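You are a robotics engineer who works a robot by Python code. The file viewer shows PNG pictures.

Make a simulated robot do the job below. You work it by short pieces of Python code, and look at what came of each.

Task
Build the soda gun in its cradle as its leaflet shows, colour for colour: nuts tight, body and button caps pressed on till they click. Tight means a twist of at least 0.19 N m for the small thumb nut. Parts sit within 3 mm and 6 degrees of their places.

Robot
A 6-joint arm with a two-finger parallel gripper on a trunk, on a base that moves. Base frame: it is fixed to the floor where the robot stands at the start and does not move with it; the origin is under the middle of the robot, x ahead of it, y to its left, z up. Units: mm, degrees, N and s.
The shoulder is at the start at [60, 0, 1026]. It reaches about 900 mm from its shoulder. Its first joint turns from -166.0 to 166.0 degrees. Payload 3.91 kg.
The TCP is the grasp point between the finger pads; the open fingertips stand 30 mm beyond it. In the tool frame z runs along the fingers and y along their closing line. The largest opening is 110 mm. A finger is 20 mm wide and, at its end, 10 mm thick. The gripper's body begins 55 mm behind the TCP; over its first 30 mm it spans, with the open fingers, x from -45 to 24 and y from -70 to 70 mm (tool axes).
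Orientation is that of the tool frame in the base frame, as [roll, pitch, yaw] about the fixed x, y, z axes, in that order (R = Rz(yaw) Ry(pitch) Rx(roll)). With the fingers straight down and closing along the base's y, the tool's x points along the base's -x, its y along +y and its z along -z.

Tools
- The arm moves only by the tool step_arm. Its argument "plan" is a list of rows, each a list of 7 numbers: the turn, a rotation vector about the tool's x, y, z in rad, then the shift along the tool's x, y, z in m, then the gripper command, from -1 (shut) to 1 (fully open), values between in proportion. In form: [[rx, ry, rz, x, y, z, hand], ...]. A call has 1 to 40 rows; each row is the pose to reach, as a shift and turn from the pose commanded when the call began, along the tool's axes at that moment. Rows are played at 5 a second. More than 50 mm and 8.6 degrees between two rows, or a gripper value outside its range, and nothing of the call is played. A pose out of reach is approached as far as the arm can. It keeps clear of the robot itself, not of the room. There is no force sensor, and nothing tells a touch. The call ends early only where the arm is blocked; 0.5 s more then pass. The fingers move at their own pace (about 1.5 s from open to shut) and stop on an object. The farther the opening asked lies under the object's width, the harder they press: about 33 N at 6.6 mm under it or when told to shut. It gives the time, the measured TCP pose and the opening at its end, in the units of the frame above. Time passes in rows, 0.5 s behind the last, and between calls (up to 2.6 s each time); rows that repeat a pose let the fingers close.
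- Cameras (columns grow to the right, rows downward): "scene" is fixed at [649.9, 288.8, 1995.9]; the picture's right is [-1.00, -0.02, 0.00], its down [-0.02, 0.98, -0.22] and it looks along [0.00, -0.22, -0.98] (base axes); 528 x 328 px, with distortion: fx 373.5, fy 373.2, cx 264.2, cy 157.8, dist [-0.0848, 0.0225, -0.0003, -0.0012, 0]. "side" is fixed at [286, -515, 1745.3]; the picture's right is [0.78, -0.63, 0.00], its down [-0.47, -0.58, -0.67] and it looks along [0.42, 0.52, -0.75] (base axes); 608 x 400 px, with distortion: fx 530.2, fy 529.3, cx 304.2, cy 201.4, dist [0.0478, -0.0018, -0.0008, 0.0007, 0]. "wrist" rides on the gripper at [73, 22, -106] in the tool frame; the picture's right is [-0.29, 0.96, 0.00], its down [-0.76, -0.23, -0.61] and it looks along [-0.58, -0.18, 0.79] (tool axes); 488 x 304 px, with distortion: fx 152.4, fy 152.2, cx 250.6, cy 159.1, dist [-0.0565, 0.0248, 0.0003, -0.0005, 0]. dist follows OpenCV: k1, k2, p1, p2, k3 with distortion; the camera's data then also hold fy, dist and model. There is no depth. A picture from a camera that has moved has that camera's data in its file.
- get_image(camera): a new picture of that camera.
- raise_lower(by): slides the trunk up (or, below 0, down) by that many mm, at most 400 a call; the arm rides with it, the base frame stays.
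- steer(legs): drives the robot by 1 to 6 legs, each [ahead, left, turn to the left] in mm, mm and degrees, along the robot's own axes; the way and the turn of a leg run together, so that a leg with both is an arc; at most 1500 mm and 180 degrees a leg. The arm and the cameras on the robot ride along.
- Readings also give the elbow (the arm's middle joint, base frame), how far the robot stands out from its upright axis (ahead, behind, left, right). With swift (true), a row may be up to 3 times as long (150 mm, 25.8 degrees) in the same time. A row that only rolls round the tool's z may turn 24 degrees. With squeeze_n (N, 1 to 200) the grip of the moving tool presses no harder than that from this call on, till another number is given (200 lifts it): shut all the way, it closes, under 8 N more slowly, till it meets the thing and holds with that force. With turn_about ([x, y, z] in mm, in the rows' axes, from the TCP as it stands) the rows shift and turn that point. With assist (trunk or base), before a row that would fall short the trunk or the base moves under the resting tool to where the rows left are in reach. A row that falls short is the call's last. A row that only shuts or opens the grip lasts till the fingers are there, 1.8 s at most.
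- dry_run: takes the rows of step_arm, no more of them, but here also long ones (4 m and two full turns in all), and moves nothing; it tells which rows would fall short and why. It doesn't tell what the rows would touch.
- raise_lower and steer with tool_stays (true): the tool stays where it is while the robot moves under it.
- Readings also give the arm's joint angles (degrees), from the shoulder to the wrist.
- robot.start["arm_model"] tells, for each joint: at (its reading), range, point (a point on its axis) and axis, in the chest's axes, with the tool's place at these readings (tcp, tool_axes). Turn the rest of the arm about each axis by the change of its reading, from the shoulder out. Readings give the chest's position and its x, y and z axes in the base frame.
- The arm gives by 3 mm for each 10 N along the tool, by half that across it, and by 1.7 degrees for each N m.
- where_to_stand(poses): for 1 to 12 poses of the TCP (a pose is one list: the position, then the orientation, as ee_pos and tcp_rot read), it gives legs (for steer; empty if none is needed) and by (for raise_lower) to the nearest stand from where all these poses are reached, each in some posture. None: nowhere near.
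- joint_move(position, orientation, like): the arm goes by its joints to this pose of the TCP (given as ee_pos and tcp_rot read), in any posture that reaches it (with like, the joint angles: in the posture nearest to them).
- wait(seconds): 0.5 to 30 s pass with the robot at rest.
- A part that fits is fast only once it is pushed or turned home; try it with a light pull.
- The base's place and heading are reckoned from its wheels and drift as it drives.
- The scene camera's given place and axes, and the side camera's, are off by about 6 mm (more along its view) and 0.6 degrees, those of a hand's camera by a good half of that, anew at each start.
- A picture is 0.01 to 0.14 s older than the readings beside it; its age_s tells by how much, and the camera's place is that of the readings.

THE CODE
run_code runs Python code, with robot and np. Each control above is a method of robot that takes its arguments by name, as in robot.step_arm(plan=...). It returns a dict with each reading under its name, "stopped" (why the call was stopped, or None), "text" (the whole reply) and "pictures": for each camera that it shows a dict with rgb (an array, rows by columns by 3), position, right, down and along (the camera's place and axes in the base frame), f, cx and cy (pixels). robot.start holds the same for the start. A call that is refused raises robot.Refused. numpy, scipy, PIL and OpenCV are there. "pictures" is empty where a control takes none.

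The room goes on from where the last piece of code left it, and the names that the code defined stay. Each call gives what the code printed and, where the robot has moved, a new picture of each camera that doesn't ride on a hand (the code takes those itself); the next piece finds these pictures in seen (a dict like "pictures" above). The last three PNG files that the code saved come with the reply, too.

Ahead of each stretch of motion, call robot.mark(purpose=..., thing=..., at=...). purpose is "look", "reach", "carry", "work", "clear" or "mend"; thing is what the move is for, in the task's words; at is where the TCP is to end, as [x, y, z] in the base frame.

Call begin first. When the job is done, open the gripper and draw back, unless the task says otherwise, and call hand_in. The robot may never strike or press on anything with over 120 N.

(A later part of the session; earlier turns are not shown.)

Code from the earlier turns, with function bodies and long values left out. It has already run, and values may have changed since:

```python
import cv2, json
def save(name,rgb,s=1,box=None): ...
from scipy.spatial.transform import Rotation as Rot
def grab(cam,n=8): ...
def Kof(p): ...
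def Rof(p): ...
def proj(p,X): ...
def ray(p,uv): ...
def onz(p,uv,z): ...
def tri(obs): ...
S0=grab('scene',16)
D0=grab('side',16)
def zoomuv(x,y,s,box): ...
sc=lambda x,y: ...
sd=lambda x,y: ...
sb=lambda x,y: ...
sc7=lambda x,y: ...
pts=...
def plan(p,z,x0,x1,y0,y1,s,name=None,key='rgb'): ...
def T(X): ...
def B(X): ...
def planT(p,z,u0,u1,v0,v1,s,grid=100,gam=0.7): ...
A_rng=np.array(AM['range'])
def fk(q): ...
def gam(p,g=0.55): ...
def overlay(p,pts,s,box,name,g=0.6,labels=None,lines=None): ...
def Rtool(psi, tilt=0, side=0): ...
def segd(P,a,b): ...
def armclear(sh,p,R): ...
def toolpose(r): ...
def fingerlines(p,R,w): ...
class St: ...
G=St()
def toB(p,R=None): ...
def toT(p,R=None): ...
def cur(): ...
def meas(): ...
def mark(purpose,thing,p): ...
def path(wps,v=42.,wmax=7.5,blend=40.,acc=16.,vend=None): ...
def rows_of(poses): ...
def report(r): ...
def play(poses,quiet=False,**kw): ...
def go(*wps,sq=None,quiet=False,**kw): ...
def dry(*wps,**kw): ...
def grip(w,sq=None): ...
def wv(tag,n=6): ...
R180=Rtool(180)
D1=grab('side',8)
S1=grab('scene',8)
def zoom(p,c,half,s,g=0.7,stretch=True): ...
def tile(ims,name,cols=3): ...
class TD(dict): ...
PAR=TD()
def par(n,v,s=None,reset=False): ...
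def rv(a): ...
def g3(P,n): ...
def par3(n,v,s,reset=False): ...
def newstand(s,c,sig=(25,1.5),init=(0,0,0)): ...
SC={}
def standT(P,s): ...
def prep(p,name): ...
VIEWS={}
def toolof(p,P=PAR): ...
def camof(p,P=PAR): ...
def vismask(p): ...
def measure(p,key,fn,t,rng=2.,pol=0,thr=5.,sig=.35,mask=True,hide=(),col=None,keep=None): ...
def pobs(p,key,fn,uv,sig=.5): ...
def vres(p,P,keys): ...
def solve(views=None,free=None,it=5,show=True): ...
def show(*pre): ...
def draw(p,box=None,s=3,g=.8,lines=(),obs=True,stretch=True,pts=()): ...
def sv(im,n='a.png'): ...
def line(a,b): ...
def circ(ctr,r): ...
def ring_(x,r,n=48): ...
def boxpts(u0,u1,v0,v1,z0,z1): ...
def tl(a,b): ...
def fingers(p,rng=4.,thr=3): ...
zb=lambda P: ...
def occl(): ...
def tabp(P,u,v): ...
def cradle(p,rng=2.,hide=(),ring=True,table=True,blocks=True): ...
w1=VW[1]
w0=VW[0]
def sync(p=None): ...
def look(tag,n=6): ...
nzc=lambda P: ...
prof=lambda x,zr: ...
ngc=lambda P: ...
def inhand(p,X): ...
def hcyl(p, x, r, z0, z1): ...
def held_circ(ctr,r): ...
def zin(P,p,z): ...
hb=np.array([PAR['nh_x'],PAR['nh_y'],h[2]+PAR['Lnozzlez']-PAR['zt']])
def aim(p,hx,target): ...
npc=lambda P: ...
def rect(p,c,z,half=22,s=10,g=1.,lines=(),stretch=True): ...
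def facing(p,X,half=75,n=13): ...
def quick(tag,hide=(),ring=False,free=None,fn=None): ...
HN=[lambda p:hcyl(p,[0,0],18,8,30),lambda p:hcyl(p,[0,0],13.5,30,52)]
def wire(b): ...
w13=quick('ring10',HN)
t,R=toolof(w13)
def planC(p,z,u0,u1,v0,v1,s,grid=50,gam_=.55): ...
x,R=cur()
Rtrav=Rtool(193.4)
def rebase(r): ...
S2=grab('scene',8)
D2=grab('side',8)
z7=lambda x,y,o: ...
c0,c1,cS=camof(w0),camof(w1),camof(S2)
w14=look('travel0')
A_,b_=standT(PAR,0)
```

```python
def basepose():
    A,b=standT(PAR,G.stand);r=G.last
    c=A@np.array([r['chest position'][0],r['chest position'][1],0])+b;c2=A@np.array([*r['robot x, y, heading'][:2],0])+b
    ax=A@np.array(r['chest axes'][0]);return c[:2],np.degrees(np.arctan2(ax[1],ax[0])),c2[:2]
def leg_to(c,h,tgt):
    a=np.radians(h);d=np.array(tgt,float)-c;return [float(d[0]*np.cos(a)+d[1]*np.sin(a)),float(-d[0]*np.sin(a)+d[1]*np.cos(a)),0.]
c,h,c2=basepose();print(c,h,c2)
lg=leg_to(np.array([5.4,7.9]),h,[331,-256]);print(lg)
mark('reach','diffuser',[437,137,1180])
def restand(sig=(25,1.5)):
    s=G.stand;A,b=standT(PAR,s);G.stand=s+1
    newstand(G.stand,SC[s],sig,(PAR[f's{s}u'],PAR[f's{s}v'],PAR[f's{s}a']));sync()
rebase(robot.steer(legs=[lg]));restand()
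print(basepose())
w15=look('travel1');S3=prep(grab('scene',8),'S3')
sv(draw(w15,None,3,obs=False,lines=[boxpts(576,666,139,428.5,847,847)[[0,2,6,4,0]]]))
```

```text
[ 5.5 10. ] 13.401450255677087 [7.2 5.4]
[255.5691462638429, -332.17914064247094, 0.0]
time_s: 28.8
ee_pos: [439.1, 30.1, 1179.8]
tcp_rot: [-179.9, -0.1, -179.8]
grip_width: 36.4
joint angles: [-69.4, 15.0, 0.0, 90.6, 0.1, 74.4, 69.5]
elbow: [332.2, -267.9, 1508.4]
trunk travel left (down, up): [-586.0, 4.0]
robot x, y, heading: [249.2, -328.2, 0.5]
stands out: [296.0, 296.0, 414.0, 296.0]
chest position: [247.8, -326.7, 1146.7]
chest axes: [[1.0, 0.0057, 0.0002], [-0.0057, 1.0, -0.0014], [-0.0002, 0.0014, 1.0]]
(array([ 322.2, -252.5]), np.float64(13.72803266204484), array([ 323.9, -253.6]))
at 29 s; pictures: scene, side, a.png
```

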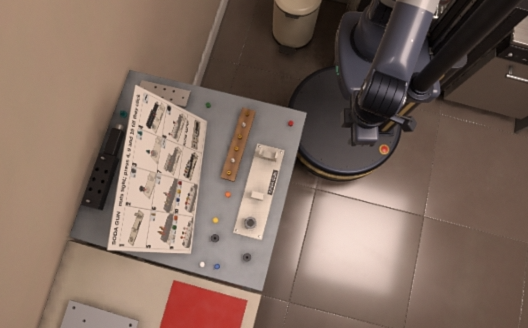

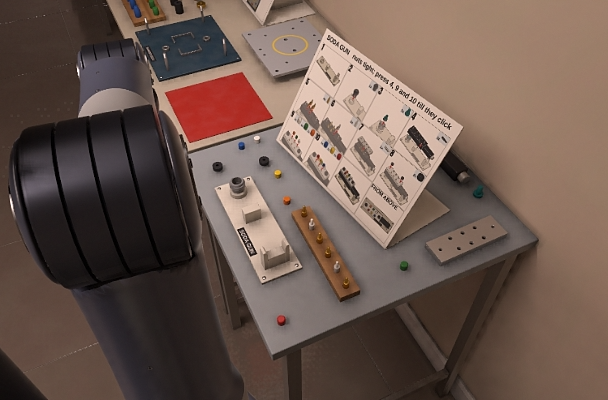

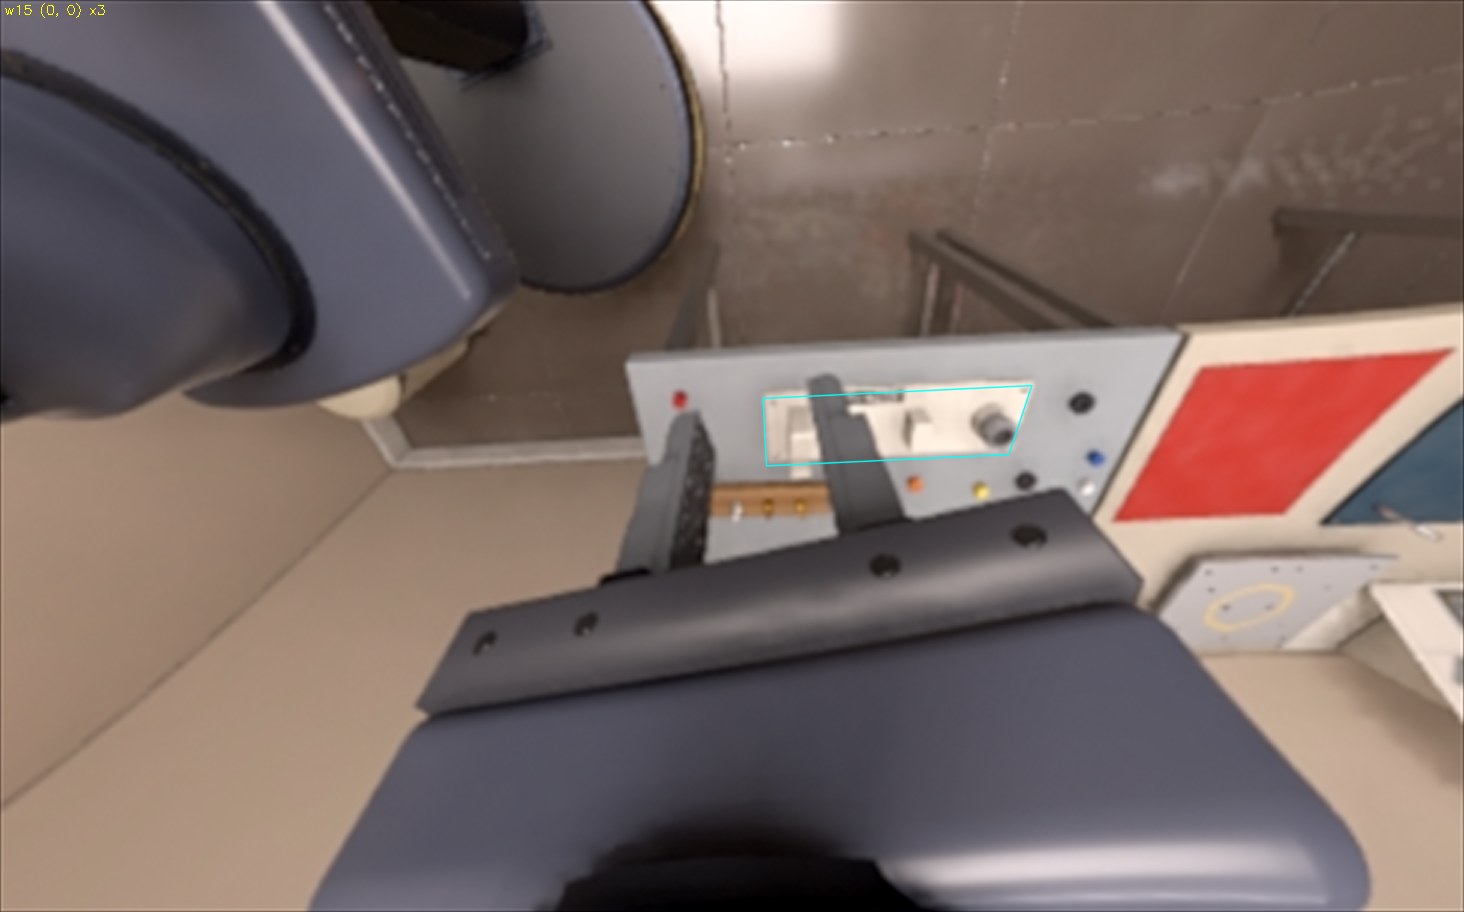

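```python
def Lpts(p,rng=3):
    pass
def locate(p,rngs=(4,2,1.5),hide=(),extra=None,ring=False,table=True,free=None):
    s=p['stand'];fr=lambda k:k.startswith((p['name']+'t',p['name']+'r')) or k in(f's{s}u',f's{s}v',f's{s}a',f's{s}z') or (free is not None and free(k))
    vs=[v for v in VIEWS.values() if v.get('stand')==s]
    fr2=lambda k:fr(k) or any(k.startswith((v['name']+'t',v['name']+'r')) for v in vs)
    for rg in rngs:
        n=cradle(p,rg,hide=hide,ring=ring,table=table)
        if extra: extra(p,rg)
        solve(vs,fr2,show=False)
    print(p['name'],n,'res %.2f'%np.median(abs(vres(p,PAR,list(p['obs'])))));show(f's{s}')
nozhull=np.vstack([ring_([621,389,z],18,16) for z in(860,888)])
chest_h=None
locate(w15,hide=[nozhull]);print(basepose())
c,h,_=basepose()
legbox=boxpts(565,600,6,41,0,810)
tile([draw(w15,([500,-30,200],60,60),7,obs=False,g=.5,lines=wire(legbox)+[ring_([c[0],c[1],z],r,90) for z,r in((100,296),(255,287))]),draw(D0,([580,20,700],60,60),7,obs=False,g=.5,lines=wire(legbox)),
      draw(w14,([580,20,200],60,60),7,obs=False,g=.5,lines=wire(legbox)),draw(S3,([c[0],c[1],200],84,84),5,obs=False,g=.5,lines=[ring_([c[0],c[1],z],r,90) for z,r in((100,296),(255,287))])],'a.png',2)
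```

```text
w15 {'near': 27, 'left': 7, 'far': 10, 'right': 12, 'l1': 3, 'l2': 0, 'l3': 3, 'tf': 50, 'tr': 8} res 0.13
s1u=11.73(0.92) s1v=5.76(0.92) s1a=-0.01(0.16) s1z=0.07(0.56)
(array([ 328.4, -254.6]), np.float64(13.720555239690711), array([ 330.1, -255.7]))
at 29 s; pictures: a.png
```

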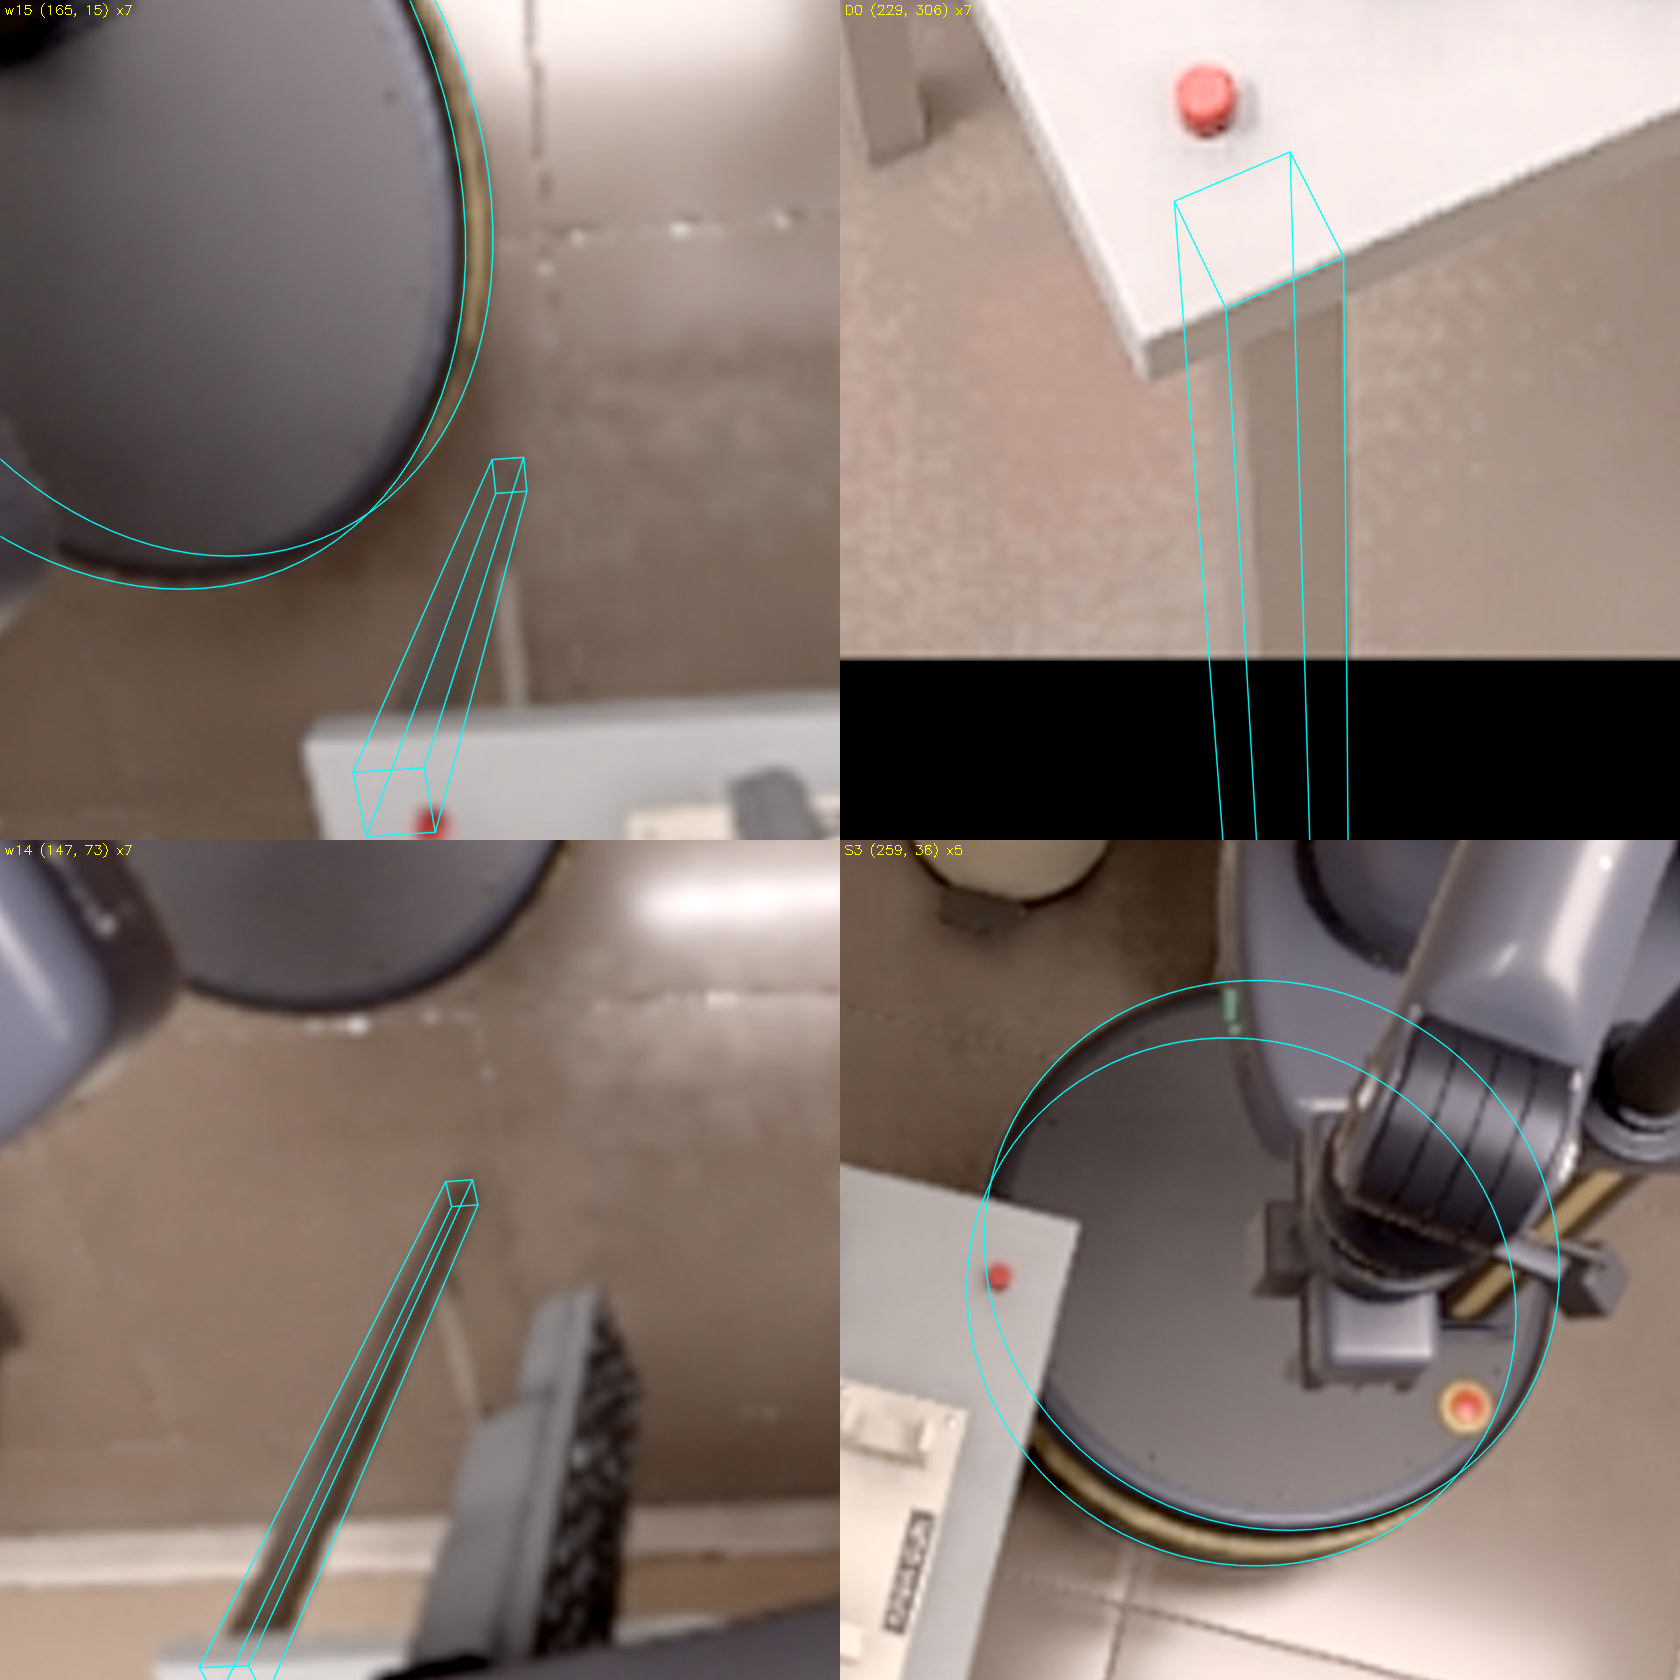

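```python
c=np.array([329.,-255.]);h=13.72
legs=[leg_to(c,h,[575,-311]),leg_to(np.array([575.,-311]),h,[800,-316])];print(legs)
mark('reach','diffuser',[906,78,1180])
r=robot.steer(legs=legs);rebase(r);restand();print(r['stopped'],basepose())
w16=look('travel2')
sv(draw(w16,None,3,obs=False,lines=[boxpts(576,666,139,428.5,847,847)[[0,2,6,4,0]]]))
```

```text
[[225.6988047103029, -112.74772526459482, 0.0], [217.39405112632116, -58.2222168496397, 0.0]]
time_s: 34.6
ee_pos: [568.1, -35.0, 1181.7]
tcp_rot: [-179.9, -0.1, -179.7]
grip_width: 36.4
joint angles: [-69.4, 15.0, 0.0, 90.6, 0.1, 74.4, 69.5]
elbow: [461.2, -330.6, 1506.1]
trunk travel left (down, up): [-586.0, 4.0]
robot x, y, heading: [376.5, -391.7, 0.3]
stands out: [296.0, 296.0, 414.0, 296.0]
chest position: [376.2, -392.0, 1145.7]
chest axes: [[1.0, 0.0082, 0.0], [-0.0082, 1.0, -0.0011], [0.0, 0.0011, 1.0]]
stopped in leg 1: the robot was blocked (the scanner: something stands in the base's way); the commanded pose is now the measured one
stopped in leg 1: the robot was blocked (the scanner: something stands in the base's way); the commanded pose is now the measured one (array([ 468.5, -288.4]), np.float64(13.863787695401932), array([ 468.7, -288. ]))
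at 35 s; pictures: scene, side, a.png
```

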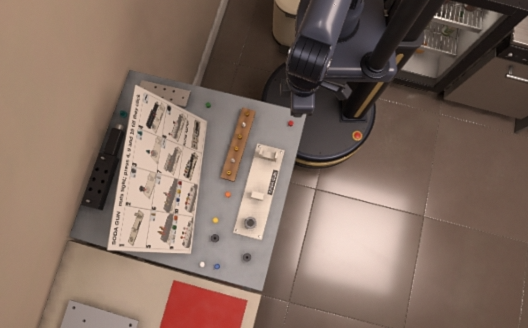

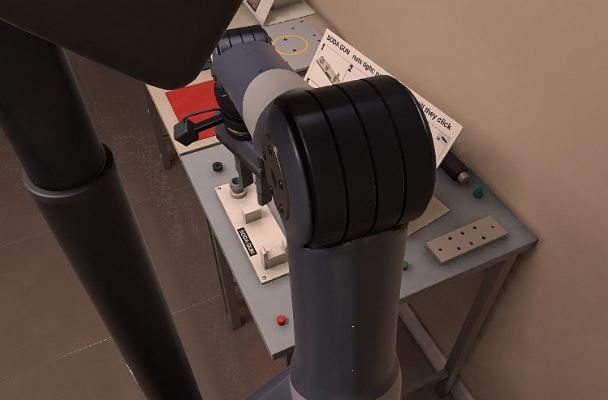

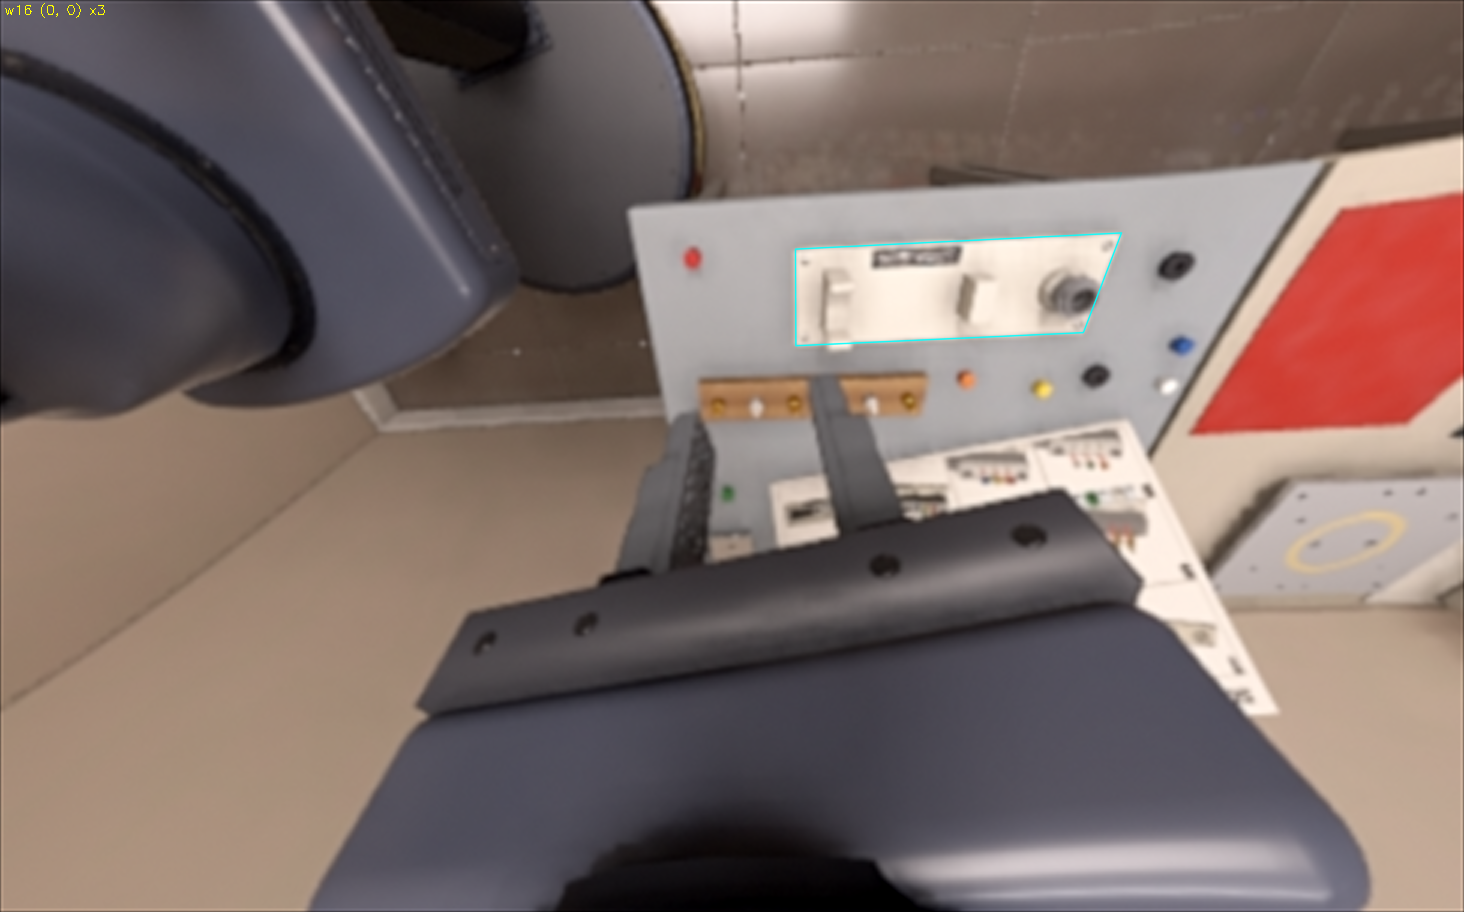

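```python
locate(w16,hide=[nozhull]);print(basepose())
c,h,c2=basepose();c=(c+c2)/2
for n,x in dict(leg=(571,10),door=(425,-596),handle=(382,-539),pedal=(670,-640)).items(): print(n,np.linalg.norm(c-x)-296)
S4=prep(grab('scene',8),'S4');D4=prep(grab('side',8),'D4')
legbox=boxpts(571,601,10,40,0,810)
sv(draw(S4,([c[0],c[1],300],100,80),7,obs=False,g=.5,lines=wire(legbox)+[ring_([c[0],c[1],z],r,90) for z,r in((100,296),(255,287))]+[np.array([[425,-596,100],[425,-596,850]])]))
# leg edges in the views that show them
tile([draw(D0,([586,25,720],25,25),12,obs=False,g=.5,lines=wire(legbox)),draw(w15,([586,25,350],25,25),12,obs=False,g=.5,lines=wire(legbox)),draw(w0,([586,25,300],25,25),12,obs=False,g=.5,lines=wire(legbox)),draw(w14,([586,25,300],25,25),12,obs=False,g=.5,lines=wire(legbox))],'b.png',2)
```

```text
w16 {'near': 40, 'left': 5, 'far': 35, 'right': 12, 'l1': 12, 'l2': 3, 'l3': 3, 'tf': 50, 'tr': 16} res 0.21
s2u=12.06(0.88) s2v=6.18(0.82) s2a=-0.02(0.13) s2z=-0.57(0.53)
(array([ 468.6, -287.9]), np.float64(13.847090942751333), array([ 468.9, -287.5]))
leg 18.785660340373738
door 15.373613933222714
handle -30.163405539517726
pedal 109.71963065380413
at 35 s; pictures: a.png, b.png
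```

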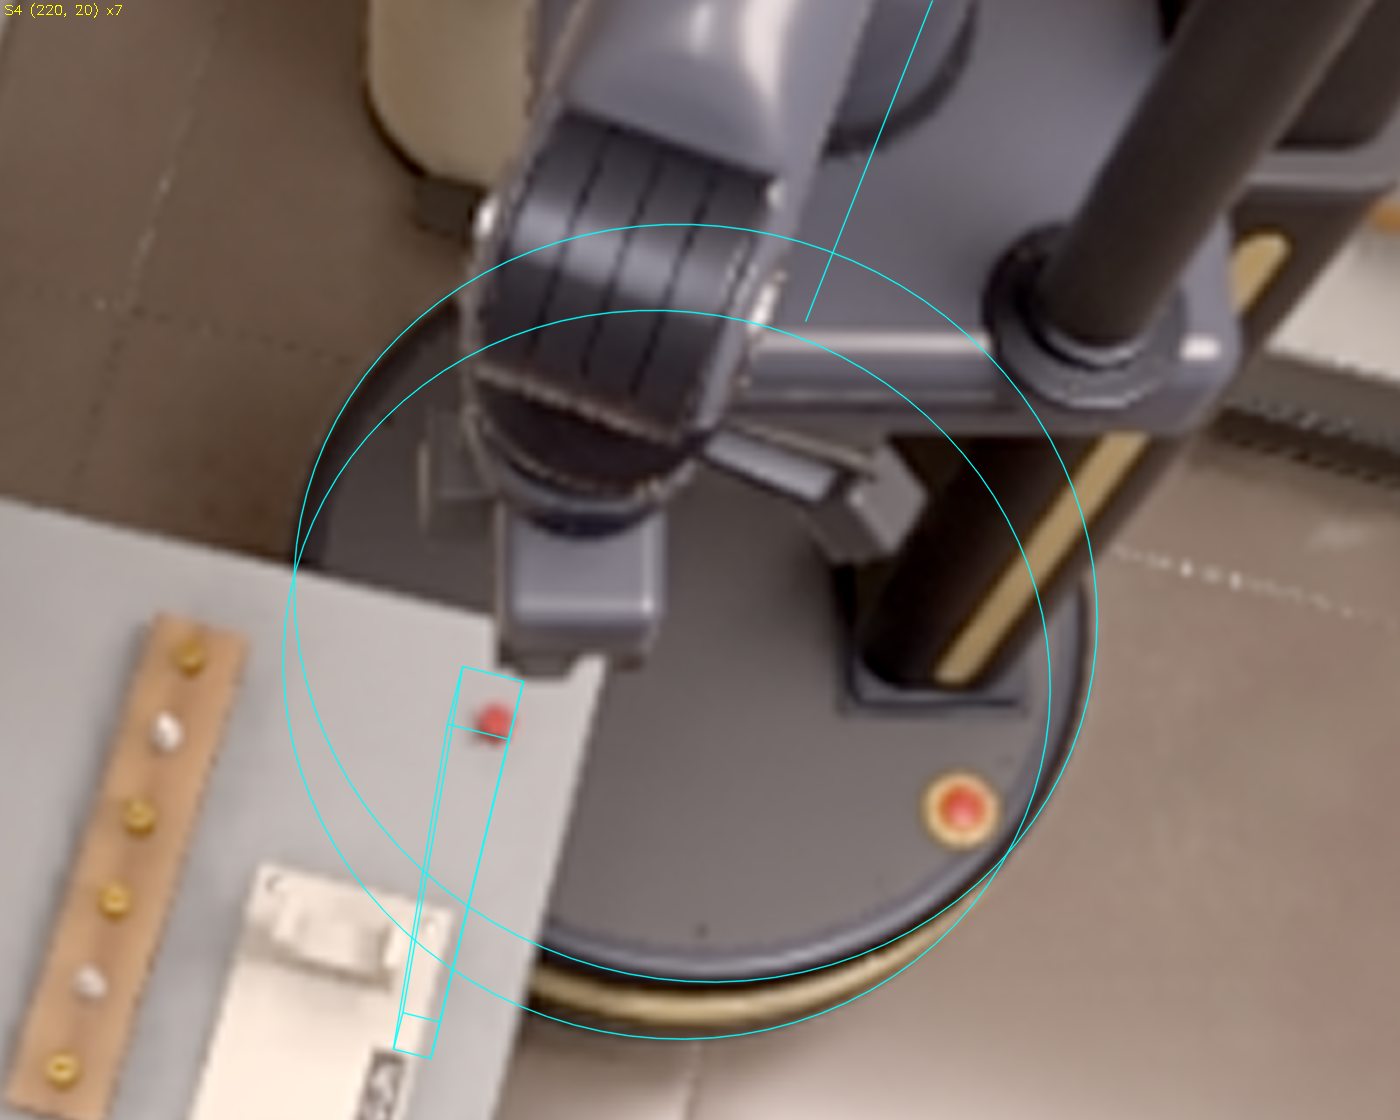

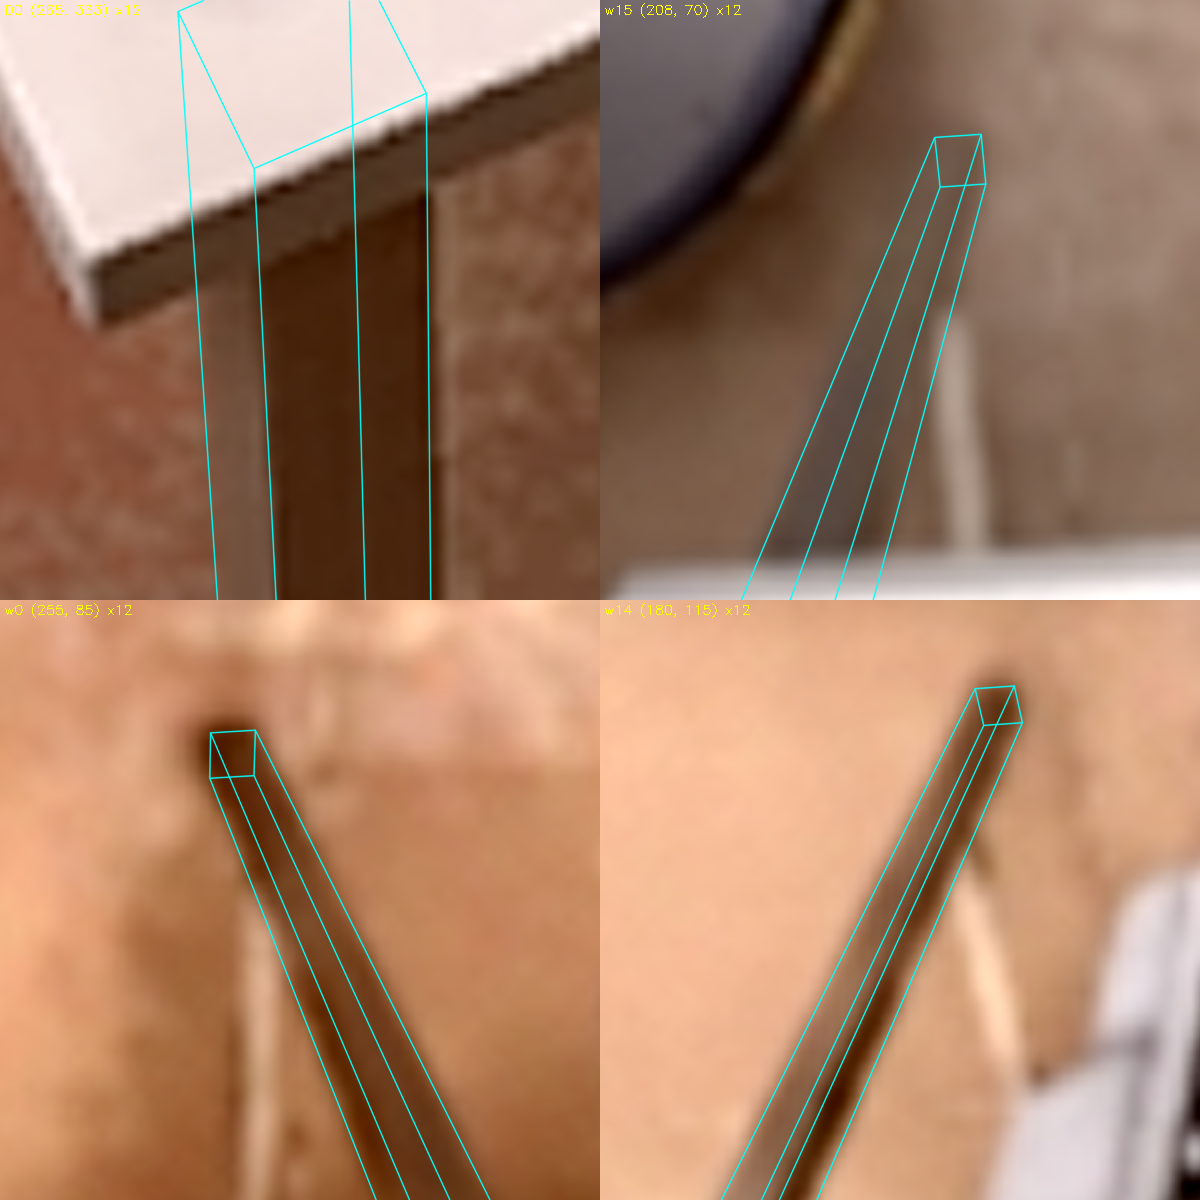

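```python
from scipy.spatial import cKDTree
def cylp(a,b,r0,r1=None,n=20,m=None,caps=True):
    a=np.array(a,float);b=np.array(b,float);r1=r0 if r1 is None else r1;d=b-a;L=np.linalg.norm(d);d/=L
    e=np.cross(d,[.3,.5,.81]);e/=np.linalg.norm(e);f=np.cross(d,e);t=np.linspace(0,2*np.pi,n,endpoint=False);C=np.outer(np.cos(t),e)+np.outer(np.sin(t),f)
    P=[a+d*L*s+C*(r0+(r1-r0)*s) for s in np.linspace(0,1,m or max(2,int(L/12)+1))]
    if caps: P+=[a+C*r0*.5,b+C*r1*.5]
    return np.vstack(P)
def boxs(x0,x1,y0,y1,z0,z1,st=12):
    g=[np.linspace(a,b,max(2,int((b-a)/st)+1)) for a,b in((x0,x1),(y0,y1),(z0,z1))]
    P=np.stack(np.meshgrid(*g,indexing='ij'),-1).reshape(-1,3)
    return P[np.isin(P[:,0],[x0,x1])|np.isin(P[:,1],[y0,y1])|np.isin(P[:,2],[z0,z1])]
TOOLP={'palm':boxs(-25,25,-70,70,-112,-55),'block':boxs(-47,-25,-25,25,-112,-55),'flange':cylp([0,0,-112],[0,0,-205],42),'cam':np.vstack([boxs(62,98,5,42,-132,-98),boxs(35,70,5,30,-138,-122)])}
def fingp(w): return np.vstack([boxs(-10,10,*sorted([s*w/2,s*(w/2+t)]),z0,z1,6) for s in(-1,1) for t,z0,z1 in((10,10,30),(18,-55,10))])
def chestT(r=None,stand=None):
    r=r or G.last;A,b=standT(PAR,G.stand if stand is None else stand)
    return A@np.array(r['chest axes']).T,A@np.array(r['chest position'])+b
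def armpts(q,ch,w=30):
    t,R,pp,ax=fk(q);Rc,tc=ch;pp=pp@Rc.T+tc;ax=ax@Rc.T;t=Rc@t+tc;R=Rc@R
    o={k:v@R.T+t for k,v in TOOLP.items()};o['fing']=fingp(w)@R.T+t
    o['wrist']=cylp(pp[5]-ax[5]*45,pp[5]+ax[5]*45,45)
    o['fore']=cylp(pp[5]-ax[4]*330,pp[5]-ax[4]*30,50,36,caps=False)
    o['upper']=cylp(pp[1],pp[3],52,caps=False,m=8)
    return o
def hullim(p,o,box,s):
    im=draw(p,box,s,obs=False,g=.55);c=camof(p);org=np.array([int(round(box[0]))-box[2],int(round(box[1]))-box[3]])
    for k,v in o.items():
        q=((proj(c,v)+.5-org)*s-.5).astype(np.float32);cv2.polylines(im,[cv2.convexHull(q).astype(np.int32)],True,(0,255,255),1,cv2.LINE_AA)
    return im
prep(D1,'D1');prep(S1,'S1')
ch0=chestT({'chest axes':np.eye(3).tolist(),'chest position':[0.3,0.2,1026]},0)
o=armpts(w1['q'],ch0,60)
sv(hullim(D1,o,(215,210,150,100),5))
tile([hullim(S1,o,(320,100,80,45),8),hullim(S4,armpts(w16['q'],chestT(),36),(310,70,60,55),6)],'b.png',1)
```

```text
at 35 s; pictures: a.png, b.png
```

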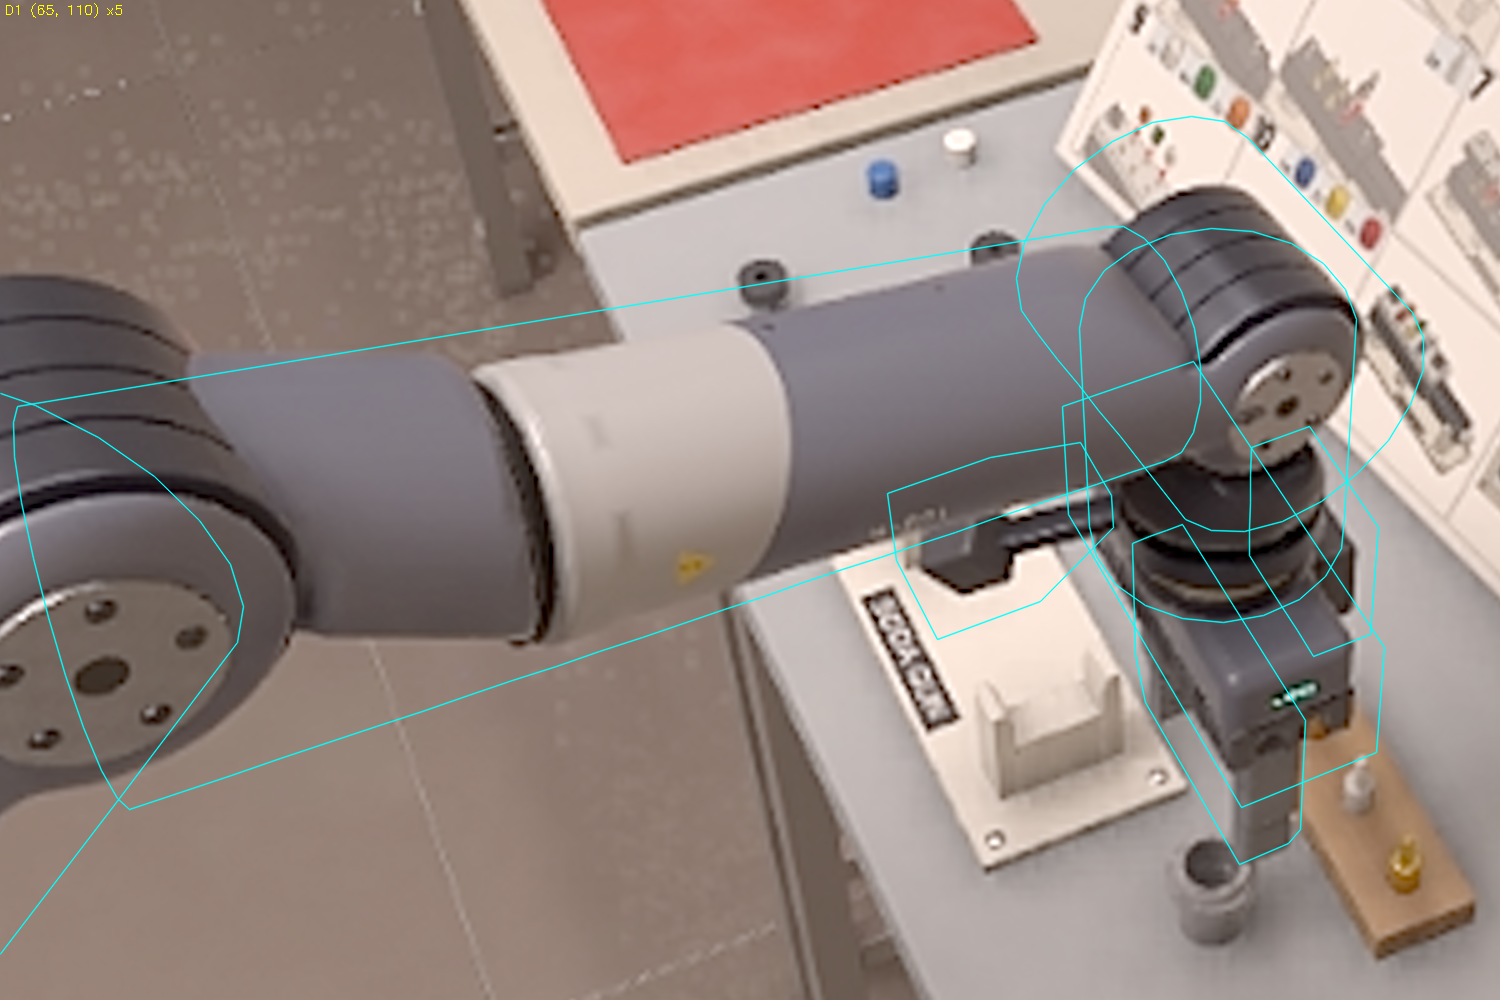

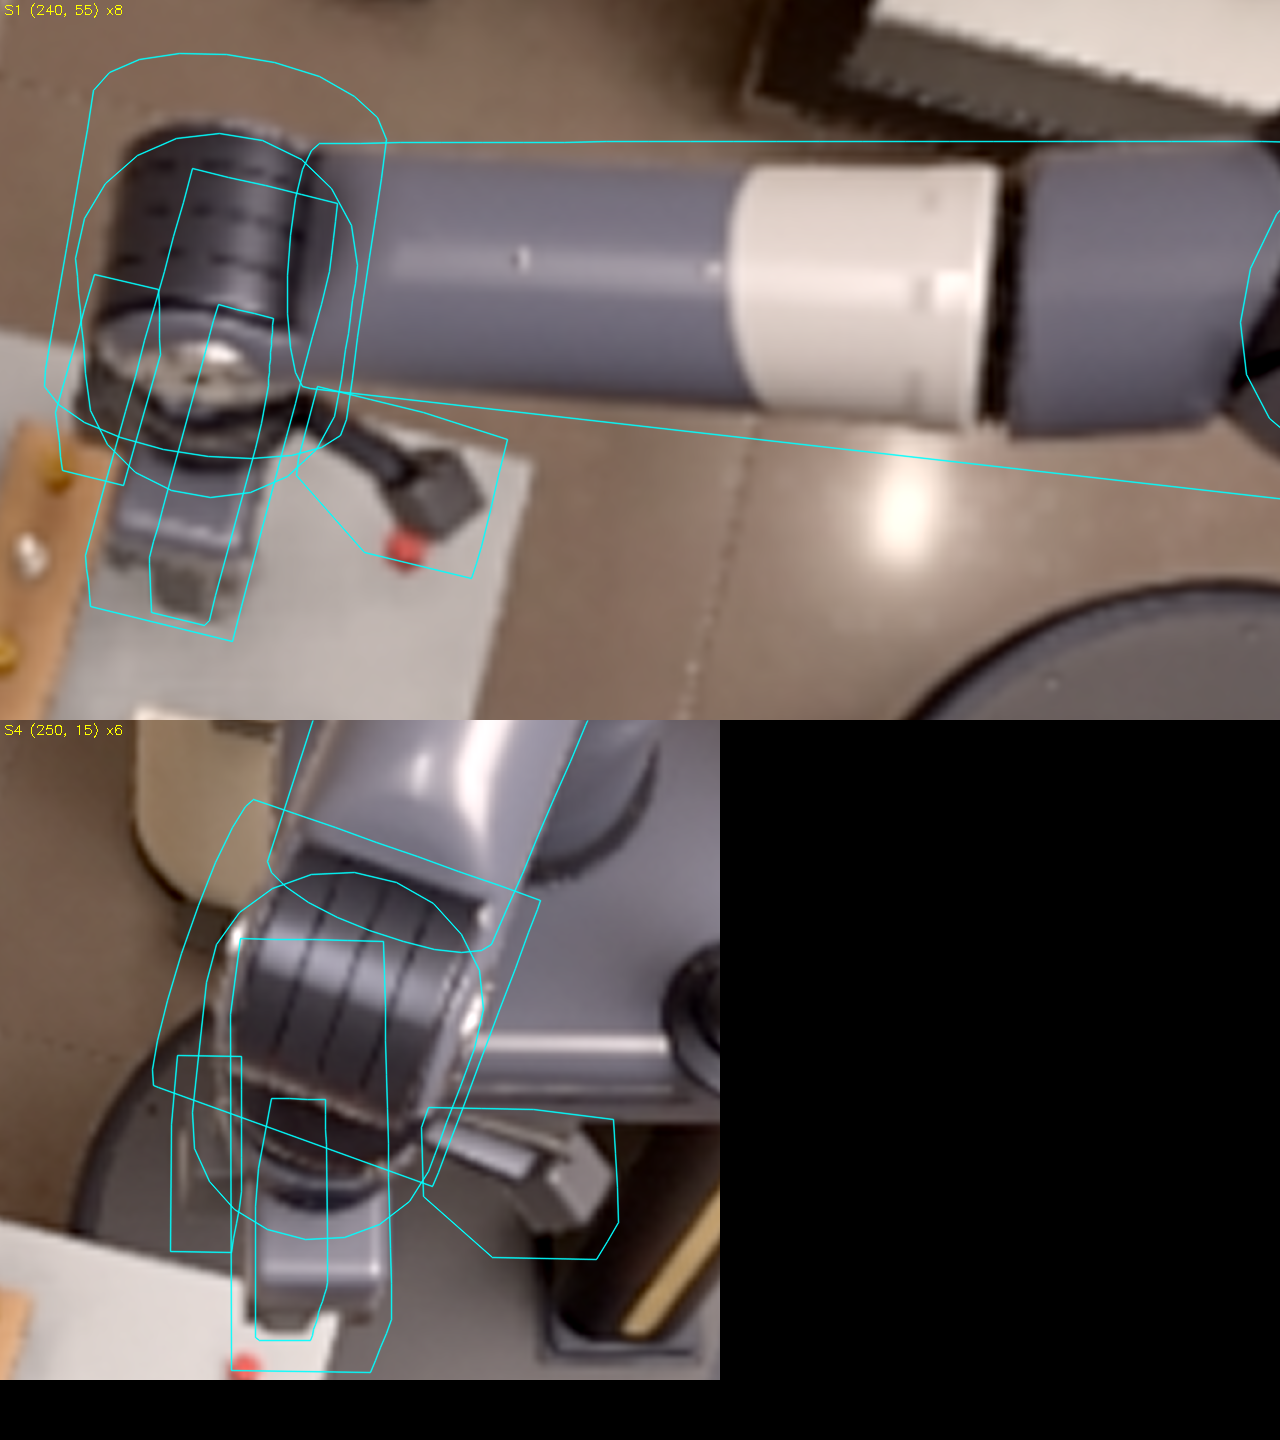

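```python
TOOLP={'palm':boxs(-24,24,-62,62,-112,-55),'block':boxs(-45,-24,-18,18,-110,-72),'flange':cylp([0,0,-112],[0,0,-205],34),'cam':np.vstack([boxs(64,94,8,40,-130,-100),boxs(30,70,5,28,-138,-122)])}
def armpts(q,ch,w=30):
    t,R,pp,ax=fk(q);Rc,tc=ch;pp=pp@Rc.T+tc;ax=ax@Rc.T;t=Rc@t+tc;R=Rc@R
    o={k:v@R.T+t for k,v in TOOLP.items()};o['fing']=fingp(w)@R.T+t
    o['wrist']=cylp(pp[5]-ax[5]*36,pp[5]+ax[5]*36,32)
    o['fore']=cylp(pp[5]-ax[4]*300,pp[5]-ax[4]*20,39,34,caps=False)
    o['upper']=cylp(pp[1],pp[3],52,caps=False,m=8)
    return o
cS,cD=camof(S0),camof(D0)
LQ=np.array([tri([(cS,a),(cD,b)])[0] for a,b in[(sc(237,998),sd(372,48)),(sc(378,175),sd(1190,640)),(sc(736,355),sd(725,1375)),(sc(655,1020),sd(67,718))]]);print(LQ)
zt=PAR['zt']
print('leaflet foot',onz(cD,sc7(422,558),zt+2),'far corner',onz(cD,sc7(1042,768),zt),onz(cS,sc(348,100),zt))
print('back edge',onz(cD,[sc7(800,540),sc7(600,340)],zt),onz(cS,[sc(270,290),sc(80,830)],zt))
b10=lambda x,y:zoomuv(x,y,10,(66,100))
print('body near foot',onz(cS,[b10(370,1100),b10(530,595)],zt))
for h in(28,32,36):
    print(h,'top corners',onz(cS,[b10(325,1088),b10(155,1048),b10(335,530),b10(497,565)],zt+h),'holes',onz(cS,[b10(242,890),b10(333,915),b10(277,791),b10(366,815),b10(308,692),b10(400,715)],zt+h)[:,:2].round(1).tolist())
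print('stud feet/tops',onz(cS,[b10(240,1017),b10(385,585)],zt+32),onz(cS,[b10(205,1005),b10(355,577)],zt+52))
print('handle end',tri([(cS,b10(555,305)),(cD,sc7(468,300))]),onz(cD,sc7(455,355),zt),'fitting',tri([(cS,b10(540,250)),(cD,sc7(533,345))]))
print('diff foot',onz(cD,sc7(617,447),zt+4),'top',tri([(cS,b10(553,135)),(cD,sc7(634,395))]))
print('plate',[tri([(cS,pts[k][0]),(cD,pts[k][1])])[0] for k in pts if k.startswith('plate')],onz(cD,[sc7(247,800),sc7(358,925),sc7(824,718),sc7(703,595)],zt+12))
```

```text
[[ 920.   545.4 1107.3]
 [ 990.5  132.6 1106.3]
 [ 843.8  106.3  845.8]
 [ 772.4  522.6  846. ]]
leaflet foot [[1035.9  143.2  839.8]] far corner [[1156.3   -6.   837.8]] [[1156.9   -5.8  837.8]]
back edge [[1151.3   99.1  837.8]
 [1149.8  199.9  837.8]] [[1161.5  137.8  837.8]
 [1159.   507.8  837.8]]
body near foot [[1081.   467.1  837.8]
 [1085.2  300.1  837.8]]
28 top corners [[1083.6  466.6  865.8]
 [1139.9  469.   865.8]
 [1141.   299.3  865.8]
 [1086.3  296.9  865.8]] holes [[1130.1, 415.5], [1099.3, 415.4], [1130.1, 383.2], [1099.8, 383.1], [1131.3, 350.9], [1100.1, 350.3]]
32 top corners [[1081.7  466.5  869.8]
 [1137.8  468.9  869.8]
 [1139.   299.8  869.8]
 [1084.4  297.4  869.8]] holes [[1128.1, 415.6], [1097.4, 415.5], [1128.1, 383.4], [1098.0, 383.2], [1129.3, 351.2], [1098.2, 350.6]]
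36 top corners [[1079.9  466.4  873.8]
 [1135.8  468.8  873.8]
 [1137.   300.3  873.8]
 [1082.6  297.9  873.8]] holes [[1126.1, 415.6], [1095.6, 415.5], [1126.1, 383.6], [1096.1, 383.4], [1127.3, 351.5], [1096.4, 350.9]]
stud feet/tops [[1115.1  452.9  869.8]
 [1117.2  312.6  869.8]] [[1117.2  452.   889.8]
 [1117.5  314.7  889.8]]
handle end (array([1095.7,  211.8,  869.3]), [0.4, 0.4]) [[1101.5  215.   837.8]] fitting (array([1111.6,  193.4,  858.2]), [0.0, 0.0])
diff foot [[1120.9  154.8  841.8]] top (array([1119.4,  156. ,  865.1]), [1.8, 1.8])
plate [array([941.3,  51.6, 855.4]), array([977.4,  37.3, 856.2]), array([1009.3,   38.1,  856.2]), array([1042. ,   39. ,  855.4]), array([977. ,  67.4, 855.7])] [[ 924.1   79.5  849.8]
 [ 927.3   27.3  849.8]
 [1100.4   31.3  849.8]
 [1099.    86.7  849.8]]
at 35 s; pictures: none, as the robot has not moved
```

```python
a_,b_=np.meshgrid(np.linspace(0,1,110),np.linspace(0,1,80));a_=a_.ravel()[:,None];b_=b_.ravel()[:,None]
LQ2=LQ.copy();LQ2[2,2]=LQ2[3,2]=840
LP=(LQ2[0]*(1-a_)+LQ2[1]*a_)*(1-b_)+(LQ2[3]*(1-a_)+LQ2[2]*a_)*b_
LT=cKDTree(LP)
def boxd(P,b):
    lo=np.array(b[0::2]);hi=np.array(b[1::2]);d=np.maximum(lo-P,P-hi);return (np.linalg.norm(np.maximum(d,0),axis=1)+np.minimum(d.max(1),0)).min()
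OBS={'head':(1083,1141,299,468,838,871),'handle':(1092,1132,193,299,838,871),'plate':(924,1100,24,82,838,856)}
def ik(p,R,ch,q0):
    Rc,tc=ch;pc=Rc.T@(p-tc);Rr=Rc.T@R;q=np.array(q0,float);I=[0,1,3,4,5,6]
    for it in range(60):
        t,Rt,pp,ax=fk(q);e=np.r_[pc-t,200*Rot.from_matrix(Rr@Rt.T).as_rotvec()]
        if np.linalg.norm(e)<.05: break
        J=np.array([np.r_[np.cross(ax[i],t-pp[i]),200*ax[i]] for i in I]).T
        d=np.degrees(J.T@np.linalg.solve(J@J.T+4*np.eye(6),e));d*=min(1,15/abs(d).max());q[I]+=d;q[3]=max(q[3],6)
    return q,np.linalg.norm(e)
def clear(q,ch,w=30,skip=(),obs=None):
    o=armpts(q,ch,w);r={}
    for k,v in o.items():
        r['L'+k]=LT.query(v,distance_upper_bound=150)[0].min()-2;r['W'+k]=1157-v[:,0].max()
        if k!='fing' or 'fing' not in skip:
            r['T'+k]=v[:,2].min()-838 if k!='upper' else 200
            for n,b in (OBS if obs is None else obs).items(): r[n+k]=boxd(v,b)
    return r
def worst(r,n=4): return ' '.join(f'{k}:{v:.0f}' for k,v in sorted(r.items(),key=lambda a:a[1])[:n])
def Raz(az,tilt,camup=True):
    # tool leans so that it points along azimuth az; camera on the upper or the lower side
    return Rtool(az,-tilt) if camup else Rtool(az+180,tilt)
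def inrange(q): return all(A_rng[i,0]+3<=q[i]<=A_rng[i,1]-3 for i in(0,1,3,4,5,6))
CH=chestT();print(CH[1])
def search(tip,ch,azs,tilts,w=24,top=6):
    out=[]
    for up in(False,True):
        res=[]
        for az in azs:
            q0=[-20,50,0,50,0,45,170 if up else 0]
            for tl_ in tilts:
                R=Raz(az,tl_,up);q,e=ik(np.array(tip)-30*R[:,2],R,ch,q0)
                if e>1: continue
                q0=q;r=clear(q,ch,w,skip=('fing',));res.append((min(r.values()),az,tl_,up,np.round(q).astype(int).tolist(),worst(r)))
        for x in sorted(res,key=lambda a:-a[0])[:top]: print(round(x[0]),*x[1:])
print('diffuser');search([1120,155,858],CH,range(20,70,8),range(20,56,5))
print('stud');search([1113,314,880],CH,range(50,86,5),range(40,81,5))
```

```text
[ 468.6 -287.9 1145.1]
diffuser
18 28 45 False [-24, 74, 0, 59, -70, 8, 77] Lwrist:18 Lflange:19 Wfing:20 Lfore:27
18 36 45 False [-22, 74, 0, 59, 5, 2, -5] Wfing:18 platecam:27 Lwrist:35 Wpalm:35
18 36 40 False [-22, 74, 0, 56, 1, 10, -1] Wfing:18 Lwrist:30 Wpalm:30 Lflange:37
17 36 35 False [-22, 74, 0, 52, 0, 19, -1] Wfing:17 Wpalm:24 Lwrist:26 Lfore:34
17 36 30 False [-22, 76, 0, 46, 0, 28, 0] Wfing:17 Wpalm:18 Lwrist:23 Lfore:29
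17 44 45 False [-20, 74, 0, 59, 70, 8, -78] Wfing:17 Wpalm:25 platecam:27 platepalm:45
19 36 55 True [-22, 75, 0, 64, -1, -15, 181] Wfing:19 plateblock:24 platepalm:31 Tblock:42
19 36 50 True [-22, 74, 0, 62, -1, -6, 181] Wfing:19 plateblock:33 Lwrist:37 platepalm:38
18 28 45 True [-24, 74, 0, 59, -70, 8, 257] Lwrist:18 Lflange:19 Wfing:20 Lfore:27
18 36 45 True [-22, 74, 0, 59, 5, 2, 175] Wfing:18 Wcam:34 Lwrist:35 Wpalm:35
18 36 40 True [-22, 74, 0, 56, 1, 10, 179] Wfing:18 Wcam:23 Lwrist:30 Wpalm:30
18 44 55 True [-19, 75, 0, 64, 146, 16, 27] Wfing:18 plateblock:24 platepalm:31 Wpalm:34
stud
12 65 65 False [-25, 89, 0, 32, 99, 24, -112] Tcam:12 Lfore:16 Wpalm:16 Wfing:22
9 70 65 False [-23, 91, 0, 28, 90, 30, -106] Wpalm:9 Tcam:12 Wfing:21 handlepalm:23
8 65 60 False [-25, 88, 0, 31, 81, 23, -94] Lfore:8 Wpalm:14 Wfing:22 Tcam:26
7 70 60 False [-24, 90, 0, 26, 76, 29, -91] Wpalm:7 Wfing:20 Lfore:20 Tcam:26
5 70 55 False [-24, 90, 0, 23, 60, 30, -76] Wpalm:5 Lfore:12 Wfing:19 handlepalm:38
3 70 50 False [-25, 91, 0, 19, 46, 34, -62] Wpalm:3 Lfore:3 Wfing:19 Wblock:44
15 65 65 True [-25, 89, 0, 32, 99, 24, 68] handleblock:15 Lfore:16 Wpalm:16 Wfing:22
10 65 70 True [-24, 90, 0, 33, 113, 27, 54] handleblock:10 handlepalm:16 Wpalm:18 Lfore:22
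9 70 65 True [-23, 91, 0, 28, 90, 30, 74] Wpalm:9 handleblock:11 Wfing:21 handlepalm:23
8 65 60 True [-25, 88, 0, 31, 81, 23, 86] Lfore:8 Wpalm:14 Wfing:22 handleblock:23
8 60 75 True [-26, 91, 0, 36, 136, 29, 35] handlepalm:8 Lfore:13 handleblock:18 Wfing:24
8 65 75 True [-24, 92, 0, 33, 123, 32, 45] handlepalm:8 handleblock:9 Wpalm:20 Wfing:23
at 35 s; pictures: none, as the robot has not moved
```

```python
for az in (12,20,28,44,52,60):
    q0=[-20,50,0,50,0,45,170]
    for tl_ in (25,30,35,40,45,50,55):
        R=Raz(az,tl_,True);q,e=ik(np.array([1120,155,862])-30*R[:,2],R,CH,q0);q0=q
        r=clear(q,CH,24,skip=('fing',));r.pop('Wfing');qq=q.copy();qq[6]=(qq[6]+180)%360-180
        if min(r.values())>5: print(az,tl_,round(e,1),np.round(qq).astype(int).tolist(),worst(r))
print(cur()[0],meas()[0])
```

```text
28 45 0.0 [-24, 73, 0, 59, -68, 8, -105] Lwrist:17 Lflange:18 Lfore:28 Wcam:41
28 50 0.0 [-25, 74, 0, 62, -124, 10, -49] Lwrist:7 Lflange:21 Lfore:33 plateblock:38
28 55 0.0 [-25, 75, 0, 64, -147, 16, -26] Lwrist:15 Lflange:25 plateblock:28 platepalm:35
44 35 0.0 [-20, 74, 0, 51, 16, 21, 157] Wcam:7 Wpalm:15 Lwrist:45 Lfore:50
44 40 0.0 [-20, 74, 0, 55, 30, 13, 142] Wcam:17 Wpalm:20 Lwrist:46 plateblock:55
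44 45 0.0 [-20, 73, 0, 59, 69, 8, 104] Wpalm:25 Wcam:27 plateblock:46 platepalm:49
44 50 0.0 [-19, 74, 0, 62, 123, 10, 50] Wpalm:30 plateblock:37 Wcam:37 platepalm:42
44 55 0.0 [-19, 75, 0, 64, 145, 16, 27] plateblock:28 Wpalm:34 platepalm:35 Tblock:46
52 40 0.0 [-18, 74, 0, 54, 44, 19, 122] Wpalm:10 Wcam:13 plateblock:55 platepalm:56
52 45 0.0 [-17, 74, 0, 57, 70, 16, 96] Wpalm:15 Wcam:21 plateblock:46 platepalm:49
52 50 0.0 [-17, 75, 0, 60, 99, 16, 67] Wpalm:19 Wcam:30 plateblock:37 platepalm:42
52 55 0.0 [-16, 76, 0, 62, 120, 21, 46] Wpalm:22 plateblock:28 platepalm:35 Wcam:38
60 50 0.0 [-15, 76, 0, 57, 86, 24, 73] Wpalm:8 Wcam:22 plateblock:37 platepalm:42
60 55 0.0 [-14, 77, 0, 59, 102, 27, 57] Wpalm:11 plateblock:28 Wcam:29 platepalm:35
[ 572.5  103.4 1181.7] [ 572.5  103.4 1181.7]
at 35 s; pictures: none, as the robot has not moved
```

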